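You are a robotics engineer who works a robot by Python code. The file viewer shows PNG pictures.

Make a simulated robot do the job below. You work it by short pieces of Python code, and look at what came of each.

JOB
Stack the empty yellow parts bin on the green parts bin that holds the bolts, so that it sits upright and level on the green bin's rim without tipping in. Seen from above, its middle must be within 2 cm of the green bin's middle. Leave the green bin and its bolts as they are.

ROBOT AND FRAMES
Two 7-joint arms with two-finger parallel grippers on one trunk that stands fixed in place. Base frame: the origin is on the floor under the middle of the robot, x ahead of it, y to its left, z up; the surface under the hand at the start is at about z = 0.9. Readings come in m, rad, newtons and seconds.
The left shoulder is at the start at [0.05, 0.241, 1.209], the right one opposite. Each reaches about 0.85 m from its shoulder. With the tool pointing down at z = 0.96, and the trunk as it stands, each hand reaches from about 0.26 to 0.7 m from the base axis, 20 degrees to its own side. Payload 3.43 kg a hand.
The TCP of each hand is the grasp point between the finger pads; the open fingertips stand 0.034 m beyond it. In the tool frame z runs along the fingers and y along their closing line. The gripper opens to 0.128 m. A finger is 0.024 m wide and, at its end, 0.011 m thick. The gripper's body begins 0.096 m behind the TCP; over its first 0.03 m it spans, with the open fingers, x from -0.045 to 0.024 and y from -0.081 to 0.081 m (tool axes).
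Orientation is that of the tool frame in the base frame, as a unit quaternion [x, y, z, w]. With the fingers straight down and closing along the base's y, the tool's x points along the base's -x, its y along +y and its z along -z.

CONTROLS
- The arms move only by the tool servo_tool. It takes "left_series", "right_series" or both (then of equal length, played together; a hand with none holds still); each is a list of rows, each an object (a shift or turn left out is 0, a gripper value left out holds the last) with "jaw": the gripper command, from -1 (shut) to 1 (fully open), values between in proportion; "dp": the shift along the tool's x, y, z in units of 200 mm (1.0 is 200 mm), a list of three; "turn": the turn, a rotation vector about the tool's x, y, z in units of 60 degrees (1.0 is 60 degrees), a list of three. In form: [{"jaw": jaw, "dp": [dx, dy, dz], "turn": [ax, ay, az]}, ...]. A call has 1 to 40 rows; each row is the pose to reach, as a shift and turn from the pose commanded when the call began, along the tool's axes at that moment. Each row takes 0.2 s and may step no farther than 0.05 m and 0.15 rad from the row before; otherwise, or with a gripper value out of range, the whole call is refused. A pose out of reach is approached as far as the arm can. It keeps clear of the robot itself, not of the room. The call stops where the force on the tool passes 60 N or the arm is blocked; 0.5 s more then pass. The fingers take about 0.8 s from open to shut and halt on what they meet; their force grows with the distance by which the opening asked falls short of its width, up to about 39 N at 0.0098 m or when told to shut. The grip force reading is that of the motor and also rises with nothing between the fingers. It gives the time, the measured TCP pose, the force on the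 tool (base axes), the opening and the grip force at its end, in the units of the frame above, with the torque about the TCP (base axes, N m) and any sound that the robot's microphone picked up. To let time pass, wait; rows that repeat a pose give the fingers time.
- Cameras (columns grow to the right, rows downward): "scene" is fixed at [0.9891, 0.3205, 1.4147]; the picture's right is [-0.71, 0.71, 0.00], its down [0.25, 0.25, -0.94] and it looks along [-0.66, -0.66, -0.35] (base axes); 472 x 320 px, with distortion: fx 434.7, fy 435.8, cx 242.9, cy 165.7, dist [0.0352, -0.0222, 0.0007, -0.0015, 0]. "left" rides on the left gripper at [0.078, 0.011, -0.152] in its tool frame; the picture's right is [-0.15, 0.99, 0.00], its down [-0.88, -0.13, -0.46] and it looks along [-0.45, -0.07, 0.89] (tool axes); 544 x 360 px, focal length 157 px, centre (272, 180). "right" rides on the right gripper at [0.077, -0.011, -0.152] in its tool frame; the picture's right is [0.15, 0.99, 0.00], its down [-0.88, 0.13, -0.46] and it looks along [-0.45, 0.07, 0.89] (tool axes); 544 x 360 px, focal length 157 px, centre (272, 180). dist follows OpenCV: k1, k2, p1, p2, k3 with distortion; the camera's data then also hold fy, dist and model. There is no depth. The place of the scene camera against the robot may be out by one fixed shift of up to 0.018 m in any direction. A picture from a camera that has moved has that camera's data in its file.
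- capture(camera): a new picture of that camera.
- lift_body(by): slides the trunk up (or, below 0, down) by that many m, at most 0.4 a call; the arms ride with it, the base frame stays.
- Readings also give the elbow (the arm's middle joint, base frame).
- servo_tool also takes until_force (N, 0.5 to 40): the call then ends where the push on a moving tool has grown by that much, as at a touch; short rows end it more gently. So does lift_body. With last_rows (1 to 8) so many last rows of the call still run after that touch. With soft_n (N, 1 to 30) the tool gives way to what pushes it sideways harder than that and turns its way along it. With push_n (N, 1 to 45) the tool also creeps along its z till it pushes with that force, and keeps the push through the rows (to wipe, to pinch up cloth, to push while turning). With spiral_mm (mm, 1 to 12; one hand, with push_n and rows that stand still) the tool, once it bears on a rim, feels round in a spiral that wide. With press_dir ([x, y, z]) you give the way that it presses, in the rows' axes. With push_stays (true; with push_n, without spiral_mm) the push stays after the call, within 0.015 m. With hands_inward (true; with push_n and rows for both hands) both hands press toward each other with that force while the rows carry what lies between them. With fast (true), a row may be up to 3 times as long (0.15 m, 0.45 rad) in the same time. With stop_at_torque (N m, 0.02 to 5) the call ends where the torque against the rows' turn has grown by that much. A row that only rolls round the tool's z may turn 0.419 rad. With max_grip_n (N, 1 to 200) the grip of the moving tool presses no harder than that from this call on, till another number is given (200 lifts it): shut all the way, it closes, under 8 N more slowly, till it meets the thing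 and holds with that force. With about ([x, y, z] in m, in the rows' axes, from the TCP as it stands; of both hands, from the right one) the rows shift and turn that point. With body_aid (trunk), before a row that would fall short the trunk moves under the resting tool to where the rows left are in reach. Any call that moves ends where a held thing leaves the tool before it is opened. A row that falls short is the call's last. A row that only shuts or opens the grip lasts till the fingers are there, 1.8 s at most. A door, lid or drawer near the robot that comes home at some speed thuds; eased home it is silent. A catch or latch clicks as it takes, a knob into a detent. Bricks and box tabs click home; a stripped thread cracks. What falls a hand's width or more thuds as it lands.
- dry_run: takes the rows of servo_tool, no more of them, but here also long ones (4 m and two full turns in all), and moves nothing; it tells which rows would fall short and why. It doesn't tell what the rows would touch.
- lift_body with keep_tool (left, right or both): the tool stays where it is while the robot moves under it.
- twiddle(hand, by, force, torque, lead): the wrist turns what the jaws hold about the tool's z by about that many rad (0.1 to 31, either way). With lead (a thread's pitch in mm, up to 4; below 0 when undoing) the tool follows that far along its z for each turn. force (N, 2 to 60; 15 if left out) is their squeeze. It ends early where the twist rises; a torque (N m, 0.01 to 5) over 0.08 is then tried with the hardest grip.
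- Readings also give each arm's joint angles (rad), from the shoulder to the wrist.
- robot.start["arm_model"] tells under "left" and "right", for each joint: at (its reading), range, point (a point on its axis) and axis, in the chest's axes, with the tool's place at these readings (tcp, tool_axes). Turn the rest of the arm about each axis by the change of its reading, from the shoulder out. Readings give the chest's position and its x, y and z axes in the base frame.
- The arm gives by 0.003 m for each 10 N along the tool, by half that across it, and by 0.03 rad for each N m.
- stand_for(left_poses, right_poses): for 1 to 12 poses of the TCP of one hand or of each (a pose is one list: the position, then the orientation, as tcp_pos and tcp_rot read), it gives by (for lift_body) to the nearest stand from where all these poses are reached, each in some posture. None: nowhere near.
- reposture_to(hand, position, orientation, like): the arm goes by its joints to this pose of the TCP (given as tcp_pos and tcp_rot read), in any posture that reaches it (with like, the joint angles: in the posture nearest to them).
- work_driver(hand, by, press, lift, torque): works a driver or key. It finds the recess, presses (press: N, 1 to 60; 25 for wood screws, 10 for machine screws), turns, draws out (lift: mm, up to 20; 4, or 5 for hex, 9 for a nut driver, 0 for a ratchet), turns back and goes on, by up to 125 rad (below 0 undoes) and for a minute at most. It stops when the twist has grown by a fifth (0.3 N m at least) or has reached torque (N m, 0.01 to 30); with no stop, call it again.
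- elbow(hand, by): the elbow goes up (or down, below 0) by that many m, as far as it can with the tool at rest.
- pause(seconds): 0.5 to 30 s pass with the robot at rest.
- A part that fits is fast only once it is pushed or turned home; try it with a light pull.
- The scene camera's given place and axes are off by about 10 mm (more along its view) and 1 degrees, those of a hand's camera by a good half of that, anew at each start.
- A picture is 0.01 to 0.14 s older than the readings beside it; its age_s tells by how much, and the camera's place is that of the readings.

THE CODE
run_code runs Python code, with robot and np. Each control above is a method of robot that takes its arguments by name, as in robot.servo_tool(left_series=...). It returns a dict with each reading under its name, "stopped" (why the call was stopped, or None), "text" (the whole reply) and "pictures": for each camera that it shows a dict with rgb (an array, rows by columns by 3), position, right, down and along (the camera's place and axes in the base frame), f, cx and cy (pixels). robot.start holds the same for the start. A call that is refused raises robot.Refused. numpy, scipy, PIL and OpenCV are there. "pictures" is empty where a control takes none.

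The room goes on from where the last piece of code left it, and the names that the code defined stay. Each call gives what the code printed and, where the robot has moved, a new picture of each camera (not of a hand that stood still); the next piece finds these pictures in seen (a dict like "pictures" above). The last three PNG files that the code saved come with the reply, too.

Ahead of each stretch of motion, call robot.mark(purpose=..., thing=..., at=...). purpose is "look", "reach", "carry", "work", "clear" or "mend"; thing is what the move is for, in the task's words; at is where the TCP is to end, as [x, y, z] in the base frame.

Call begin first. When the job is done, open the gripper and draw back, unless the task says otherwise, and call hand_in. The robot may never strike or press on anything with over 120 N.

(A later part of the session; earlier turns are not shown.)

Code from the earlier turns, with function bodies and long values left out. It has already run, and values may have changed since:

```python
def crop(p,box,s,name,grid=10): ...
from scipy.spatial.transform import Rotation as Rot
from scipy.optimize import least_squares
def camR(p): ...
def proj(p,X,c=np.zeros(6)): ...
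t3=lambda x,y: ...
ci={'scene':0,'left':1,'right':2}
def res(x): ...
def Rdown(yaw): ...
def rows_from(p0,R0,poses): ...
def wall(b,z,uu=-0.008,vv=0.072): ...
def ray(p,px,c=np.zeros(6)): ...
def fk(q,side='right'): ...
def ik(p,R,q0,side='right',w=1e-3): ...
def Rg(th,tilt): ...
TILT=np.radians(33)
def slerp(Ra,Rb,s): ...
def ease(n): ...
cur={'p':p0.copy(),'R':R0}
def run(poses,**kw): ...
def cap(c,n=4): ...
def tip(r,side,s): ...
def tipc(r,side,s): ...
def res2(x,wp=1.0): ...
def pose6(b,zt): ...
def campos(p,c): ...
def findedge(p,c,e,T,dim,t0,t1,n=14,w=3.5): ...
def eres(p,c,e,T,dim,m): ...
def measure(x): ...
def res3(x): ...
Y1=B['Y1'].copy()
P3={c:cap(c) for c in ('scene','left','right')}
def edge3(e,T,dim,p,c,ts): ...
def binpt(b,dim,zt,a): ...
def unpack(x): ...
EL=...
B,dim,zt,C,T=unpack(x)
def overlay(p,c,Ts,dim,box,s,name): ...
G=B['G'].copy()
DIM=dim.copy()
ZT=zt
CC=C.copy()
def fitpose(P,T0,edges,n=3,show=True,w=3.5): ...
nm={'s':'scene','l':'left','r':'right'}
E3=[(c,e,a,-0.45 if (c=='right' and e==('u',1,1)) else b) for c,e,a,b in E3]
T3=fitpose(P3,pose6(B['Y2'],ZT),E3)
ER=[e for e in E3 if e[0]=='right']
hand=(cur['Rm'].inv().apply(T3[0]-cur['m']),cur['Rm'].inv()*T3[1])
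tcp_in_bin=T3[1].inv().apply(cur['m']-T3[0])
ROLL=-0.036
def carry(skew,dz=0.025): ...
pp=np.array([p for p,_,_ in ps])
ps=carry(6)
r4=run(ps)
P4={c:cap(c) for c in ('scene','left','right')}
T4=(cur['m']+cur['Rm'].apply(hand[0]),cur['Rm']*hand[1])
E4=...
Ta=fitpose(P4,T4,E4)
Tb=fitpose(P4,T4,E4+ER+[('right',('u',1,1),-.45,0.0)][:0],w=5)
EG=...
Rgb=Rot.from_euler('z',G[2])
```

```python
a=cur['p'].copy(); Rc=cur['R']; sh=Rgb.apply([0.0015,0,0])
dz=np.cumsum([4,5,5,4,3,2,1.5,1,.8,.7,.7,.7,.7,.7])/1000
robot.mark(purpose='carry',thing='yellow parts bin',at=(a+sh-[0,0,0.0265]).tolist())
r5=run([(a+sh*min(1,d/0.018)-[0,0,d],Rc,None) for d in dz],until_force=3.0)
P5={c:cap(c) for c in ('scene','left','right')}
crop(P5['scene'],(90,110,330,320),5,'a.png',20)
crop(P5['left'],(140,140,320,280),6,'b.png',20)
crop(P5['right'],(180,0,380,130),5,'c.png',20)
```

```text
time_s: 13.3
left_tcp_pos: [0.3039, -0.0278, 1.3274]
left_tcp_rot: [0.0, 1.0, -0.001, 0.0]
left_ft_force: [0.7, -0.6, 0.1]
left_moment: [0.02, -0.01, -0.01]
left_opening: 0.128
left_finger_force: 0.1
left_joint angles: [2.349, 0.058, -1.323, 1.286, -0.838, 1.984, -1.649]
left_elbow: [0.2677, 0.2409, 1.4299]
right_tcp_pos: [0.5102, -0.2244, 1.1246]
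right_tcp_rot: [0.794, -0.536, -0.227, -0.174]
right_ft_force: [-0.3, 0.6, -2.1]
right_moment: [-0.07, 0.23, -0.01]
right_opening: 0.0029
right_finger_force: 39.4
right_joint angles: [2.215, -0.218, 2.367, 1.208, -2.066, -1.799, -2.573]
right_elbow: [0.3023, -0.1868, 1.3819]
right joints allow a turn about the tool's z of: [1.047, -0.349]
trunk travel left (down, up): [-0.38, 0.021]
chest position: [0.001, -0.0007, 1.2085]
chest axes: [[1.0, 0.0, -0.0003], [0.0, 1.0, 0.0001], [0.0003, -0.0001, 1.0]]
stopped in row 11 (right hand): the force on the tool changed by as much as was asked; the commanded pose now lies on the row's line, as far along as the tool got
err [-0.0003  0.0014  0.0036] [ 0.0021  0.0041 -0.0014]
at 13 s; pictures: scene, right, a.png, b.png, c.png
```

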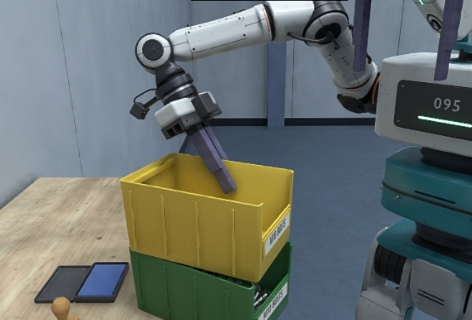

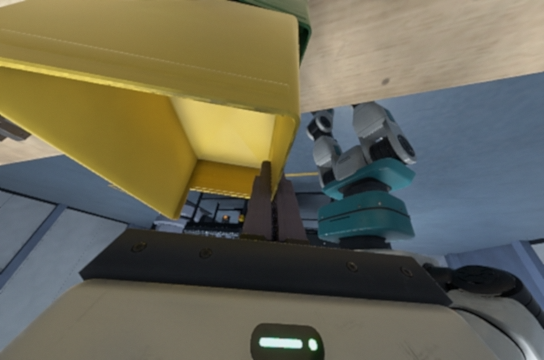

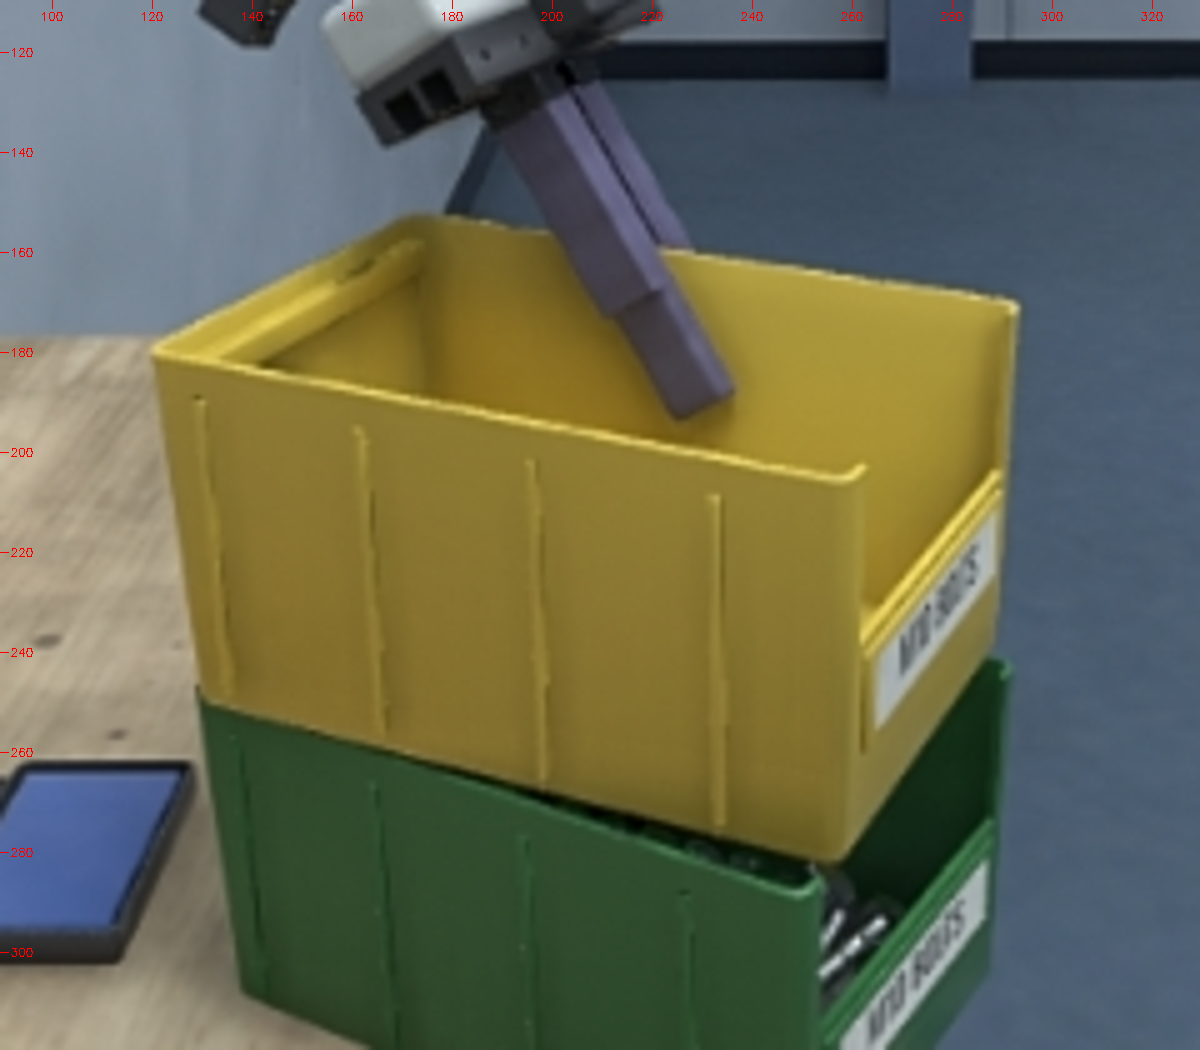

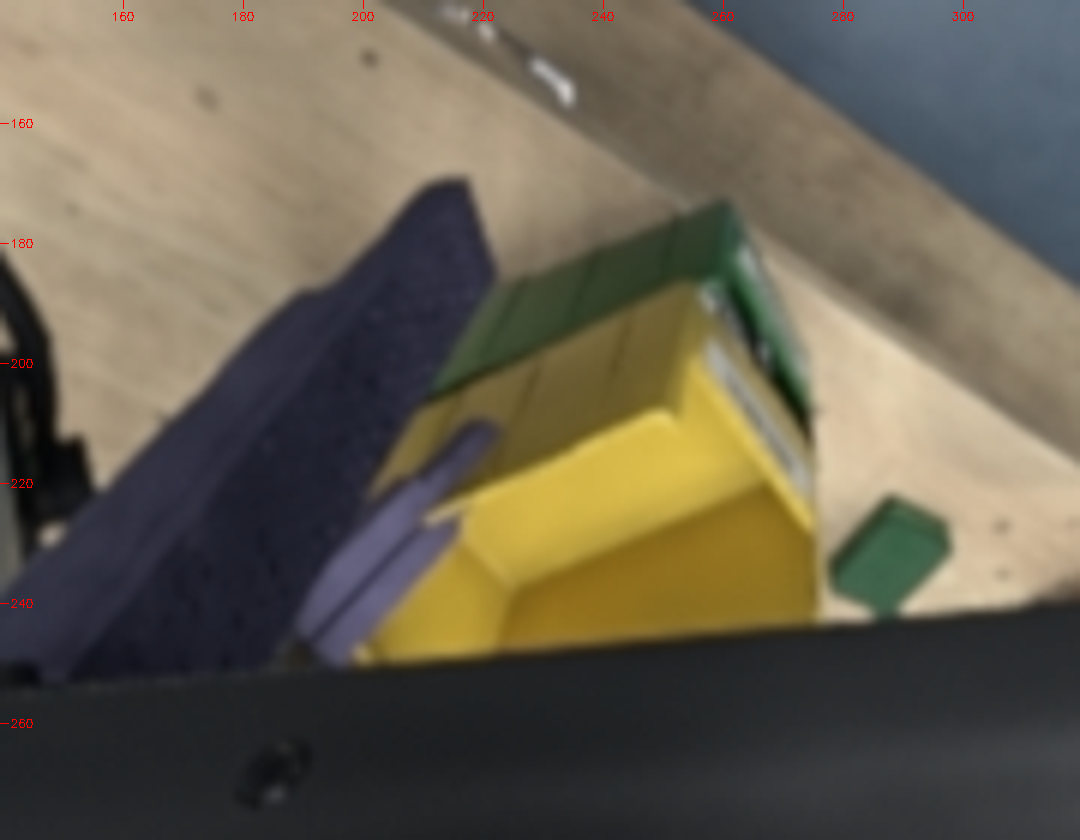

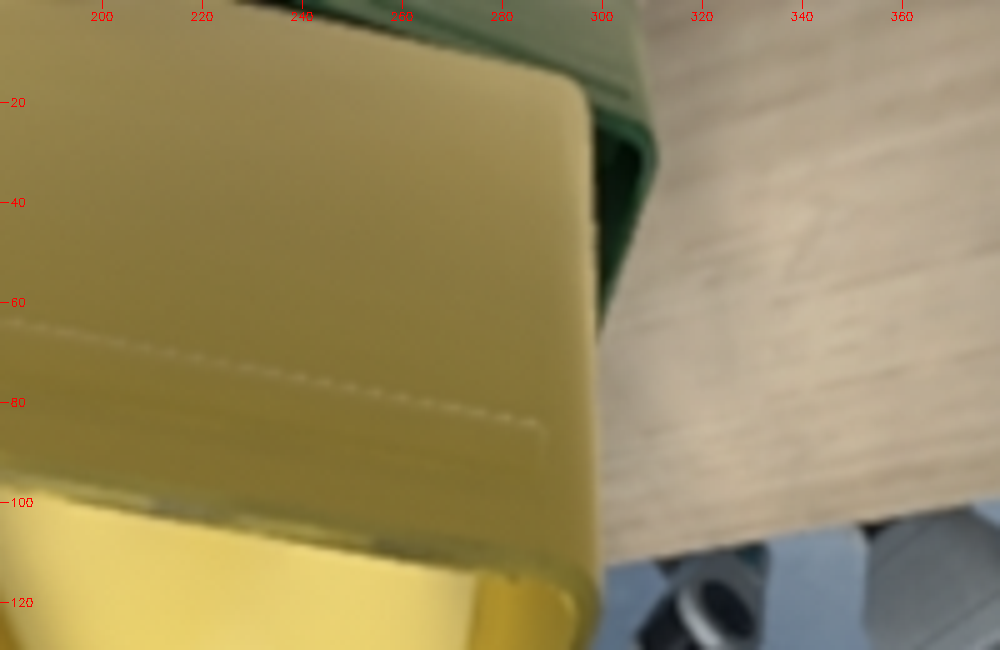

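```python
E5=[e for e in E4 if e[0]=='scene' and e[1]!=('u',-1,0)]+[('scene',('u',-1,0),-.85,.9),('left',('u',1,0),-.4,.85),('left',('z',1,-1),.3,.85)]
T5=fitpose(P5,(Ta[0]+cur['m']-np.array(r4['right_tcp_pos']),Ta[1]),E5)
print(Rgb.inv().apply(T5[0]-np.r_[G[:2],ZT+DIM[2]]))
a=cur['p'].copy(); Rc=cur['R']
end=a-Rc.apply([0,0,0.11])+np.array([-0.04,-0.02,0.06]); c1=a-Rc.apply([0,0,0.11])
ret=[((1-s)**2*a+2*s*(1-s)*c1+s*s*end,Rc*Rot.from_euler('y',0.1*s*s),-0.4+1.4*s) for s in ease(8)]
print(end,robot.dry_run(right_series=rows_from(a,Rc,ret))['text'])
```

```text
scene ('u', 1, 1) 14 0.14 0.11
   scene ('u', 1, 1) 14 0.03 0.32
   scene ('v', -1, 1) 14 -0.09 0.28
   scene ('z', -1, -1) 14 0.3 0.13
   scene ('z', 1, 1) 14 -0.22 0.05
   scene ('v', 1, 0) 14 0.06 0.06
   scene ('v', 1, 0) 14 -0.03 0.05
   scene ('u', -1, 0) 14 -0.05 0.17
   left ('u', 1, 0) 14 0.28 0.16
   left ('z', 1, -1) 14 0.2 1.37
[ 0.5732 -0.1887  1.0256] yaw,pitch,roll [111.2969   0.0375  -0.2403] sd [0.0004 0.0004 0.0003 0.0033 0.0046 0.0051]
[ 0.0011 -0.      0.0011]
[ 0.4893 -0.3016  1.2766] every row is in reach
at 13 s; pictures: scene
```

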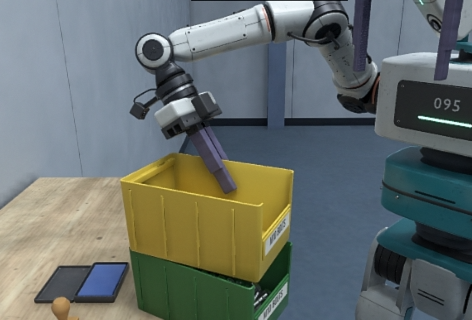

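```python
robot.mark(purpose='clear',thing='yellow parts bin',at=end.tolist())
r6=run([(cur['p'],cur['R'],-0.4)])
P6={c:cap(c) for c in ('scene','left')}
T6=fitpose(P6,T5,E5)
print(Rgb.inv().apply(T6[0]-np.r_[G[:2],ZT+DIM[2]]))
crop(P6['scene'],(90,110,330,320),4,'a.png',20)
```

```text
time_s: 14.3
left_tcp_pos: [0.3036, -0.0277, 1.3274]
left_tcp_rot: [0.0, 1.0, -0.001, 0.0]
left_ft_force: [-0.1, -0.7, 0.2]
left_mean force: [0.13, 0.05, 0.11]
left_moment: [0.01, 0.0, 0.01]
left_opening: 0.128
left_finger_force: 0.0
left_joint angles: [2.349, 0.058, -1.323, 1.286, -0.838, 1.984, -1.649]
left_elbow: [0.2677, 0.2409, 1.4299]
right_tcp_pos: [0.5114, -0.2233, 1.1251]
right_tcp_rot: [0.794, -0.536, -0.227, -0.174]
right_ft_force: [-0.7, -0.1, -0.6]
right_mean force: [0.02, 0.05, -0.54]
right_moment: [-0.01, 0.01, 0.01]
right_opening: 0.039
right_finger_force: 0.0
right_joint angles: [2.213, -0.218, 2.367, 1.203, -2.066, -1.801, -2.569]
right_elbow: [0.3019, -0.1881, 1.3775]
right joints allow a turn about the tool's z of: [1.047, -0.349]
trunk travel left (down, up): [-0.38, 0.021]
chest position: [0.0008, -0.0006, 1.2085]
chest axes: [[1.0, 0.0, 0.0], [0.0, 1.0, 0.0], [0.0, 0.0, 1.0]]
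err [0.0012 0.0011 0.0005] [0. 0. 0.]
   scene ('u', 1, 1) 14 0.21 0.14
   scene ('u', 1, 1) 14 -0.62 1.37
   scene ('v', -1, 1) 14 -0.02 0.25
   scene ('z', -1, -1) 14 0.31 0.1
   scene ('z', 1, 1) 14 -0.28 0.04
   scene ('v', 1, 0) 14 0.1 0.07
   scene ('v', 1, 0) 14 -0.01 0.04
   scene ('u', -1, 0) 14 -0.02 0.2
   left ('u', 1, 0) 14 0.4 0.2
   left ('z', 1, -1) 14 0.32 1.32
[ 0.5732 -0.1883  1.0251] yaw,pitch,roll [111.4799  -0.0285  -0.1126] sd [0.0005 0.0004 0.0003 0.0034 0.0048 0.0052]
[ 0.0015 -0.      0.0006]
at 14 s; pictures: scene, right, a.png
```

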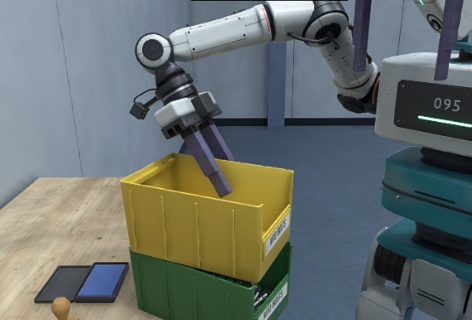

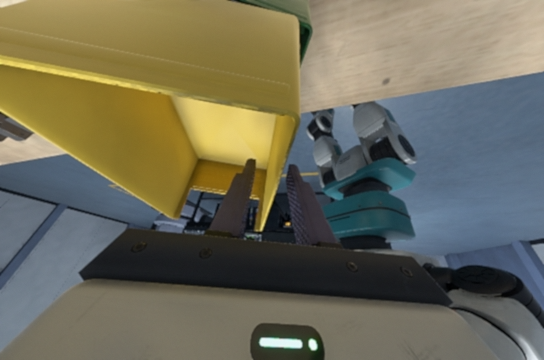

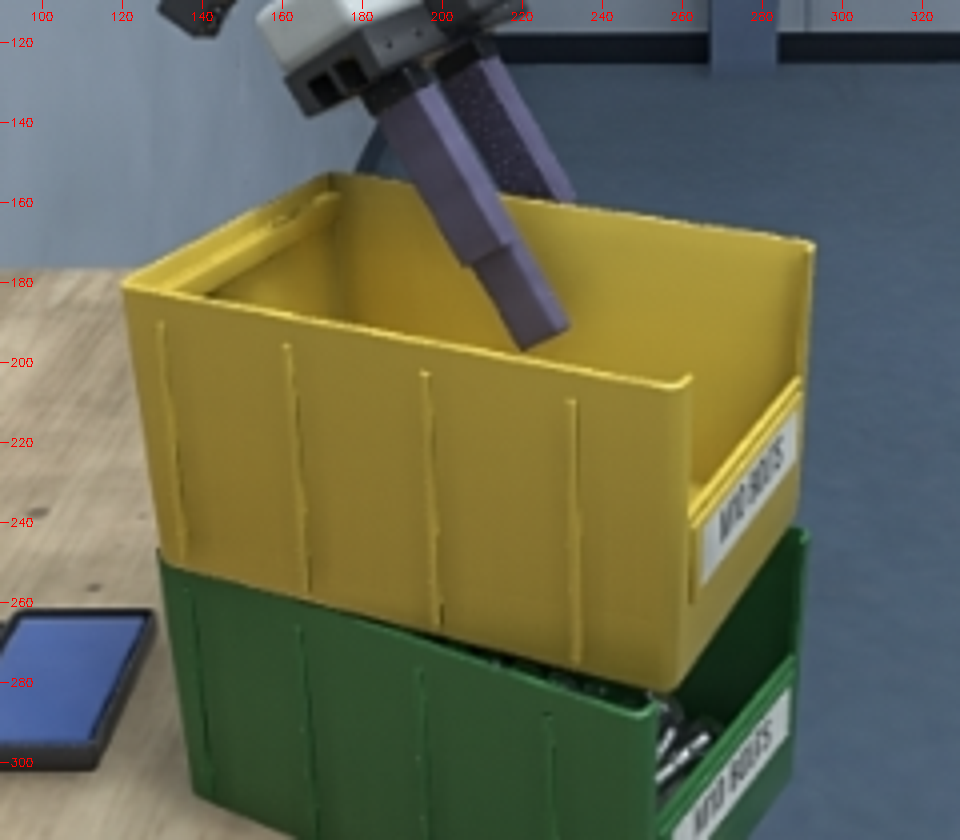

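```python
r7=run(ret)
P7={c:cap(c) for c in ('scene','left','right')}
T7=fitpose(P7,T6,E5)
Tg=fitpose(P7,pose6(G,ZT),[e for e in EG if e[0]!='right' and not (e[1][0] in 'uv' and e[1][2]==1)])
print(Rgb.inv().apply(T7[0]-np.r_[G[:2],ZT+DIM[2]]))
overlay(P7['scene'],CC[0],[T7,pose6(G,ZT)],DIM,(0,60,330,320),4,'a.png')
overlay(P7['left'],CC[1],[T7,pose6(G,ZT)],DIM,(140,140,320,280),6,'b.png')
```

```text
time_s: 16.3
left_tcp_pos: [0.3035, -0.028, 1.3274]
left_tcp_rot: [0.0, 1.0, -0.001, 0.0]
left_ft_force: [-1.2, 0.0, 0.2]
left_moment: [-0.01, 0.0, 0.03]
left_opening: 0.128
left_finger_force: 0.0
left_joint angles: [2.349, 0.058, -1.323, 1.286, -0.838, 1.984, -1.649]
left_elbow: [0.2677, 0.2409, 1.4299]
right_tcp_pos: [0.4902, -0.301, 1.2776]
right_tcp_rot: [0.806, -0.542, -0.186, -0.149]
right_ft_force: [0.5, 0.7, -0.4]
right_moment: [0.02, 0.02, 0.02]
right_opening: 0.1279
right_finger_force: 0.0
right_joint angles: [2.449, 0.052, 2.506, 0.843, -2.424, -2.012, -2.354]
right_elbow: [0.2621, -0.2692, 1.436]
right joints allow a turn about the tool's z of: [5.236, -0.524]
trunk travel left (down, up): [-0.38, 0.021]
chest position: [0.0008, -0.0007, 1.2086]
chest axes: [[1.0, 0.0, 0.0], [0.0, 1.0, 0.0001], [0.0, -0.0001, 1.0]]
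err [0.0009 0.0006 0.001 ] [ 0.0024 -0.0051  0.004 ]
   scene ('u', 1, 1) 14 0.1 0.13
   scene ('u', 1, 1) 14 -0.0 0.14
   scene ('v', -1, 1) 14 -0.05 0.17
   scene ('z', -1, -1) 14 0.27 0.12
   scene ('z', 1, 1) 14 -0.19 0.05
   scene ('v', 1, 0) 14 0.14 0.09
   scene ('v', 1, 0) 14 -0.08 0.05
   scene ('u', -1, 0) 14 -0.01 0.2
   left ('u', 1, 0) 14 0.32 0.17
   left ('z', 1, -1) 14 0.28 1.3
[ 0.5731 -0.1883  1.0254] yaw,pitch,roll [111.4896   0.1623   0.1541] sd [0.0004 0.0004 0.0003 0.0033 0.0046 0.0052]
   scene ('z', -1, -1) 14 -0.03 0.12
   scene ('z', 1, 1) 14 0.04 0.17
   scene ('u', -1, 0) 12 0.0 0.07
   scene ('v', 1, 0) 14 -0.01 0.15
   left ('u', 1, 0) 14 -0.03 0.19
[ 0.5739 -0.1896  0.8993] yaw,pitch,roll [105.0883  -0.8754  -1.025 ] sd [0.0007 0.001  0.001  0.0135 0.0143 0.0076]
[ 0.0015 -0.      0.001 ]
at 16 s; pictures: scene, right, a.png, b.png
```

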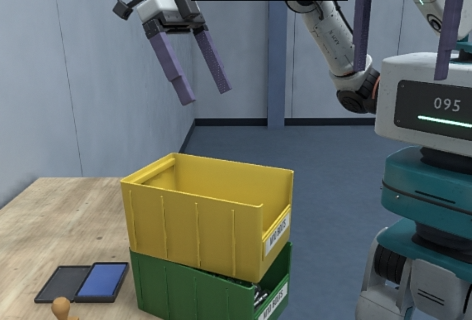

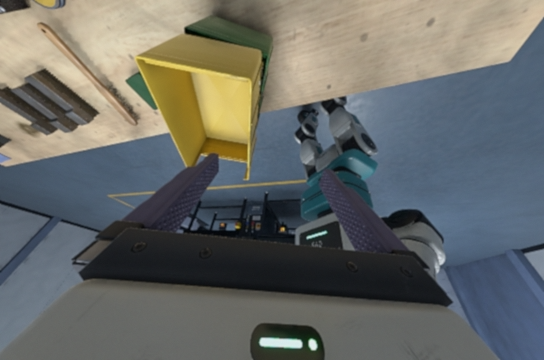

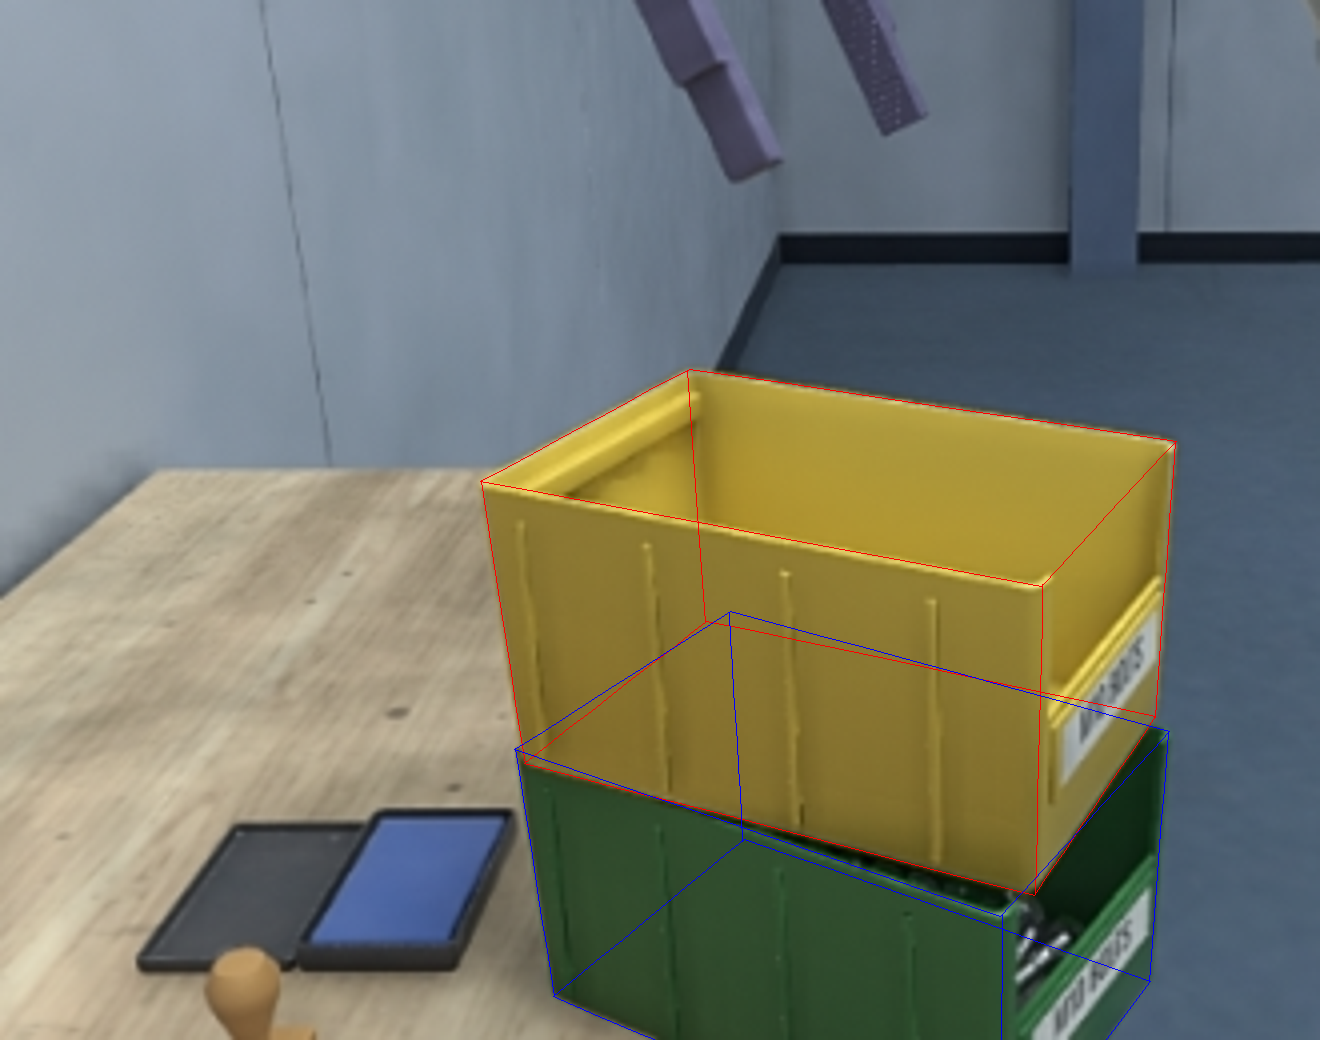

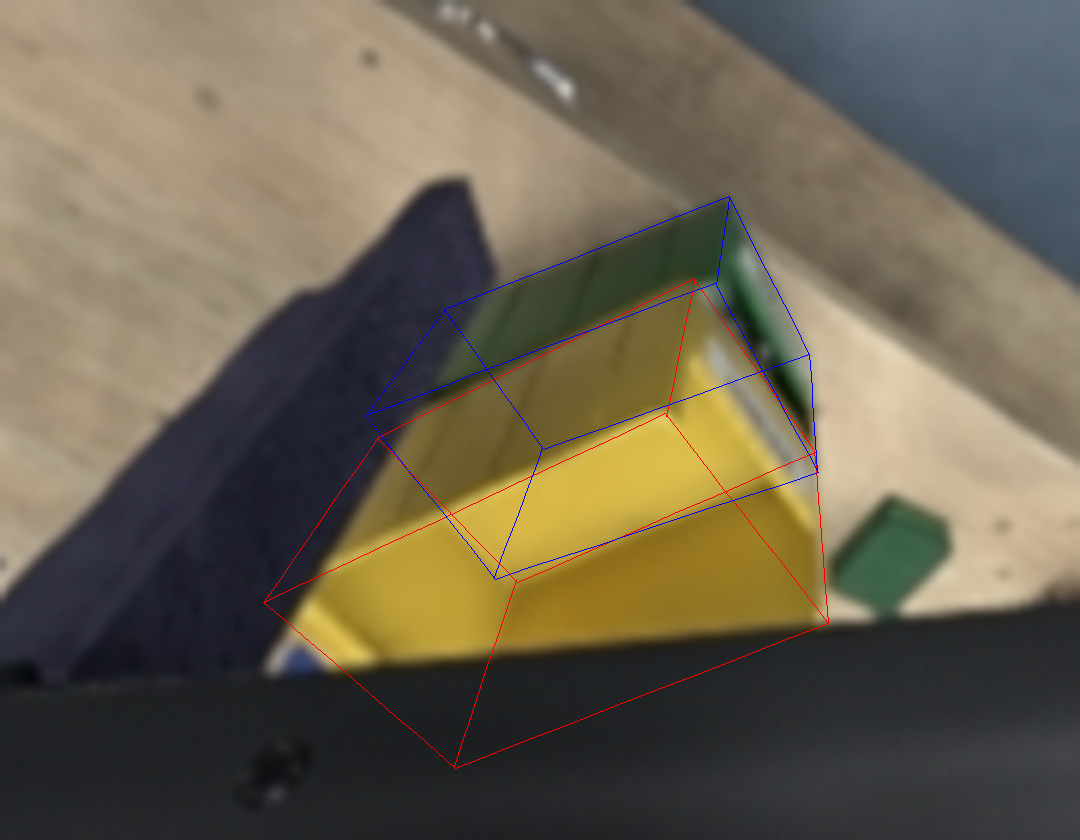

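Request:
hand_in()

```text
Handed in.
```

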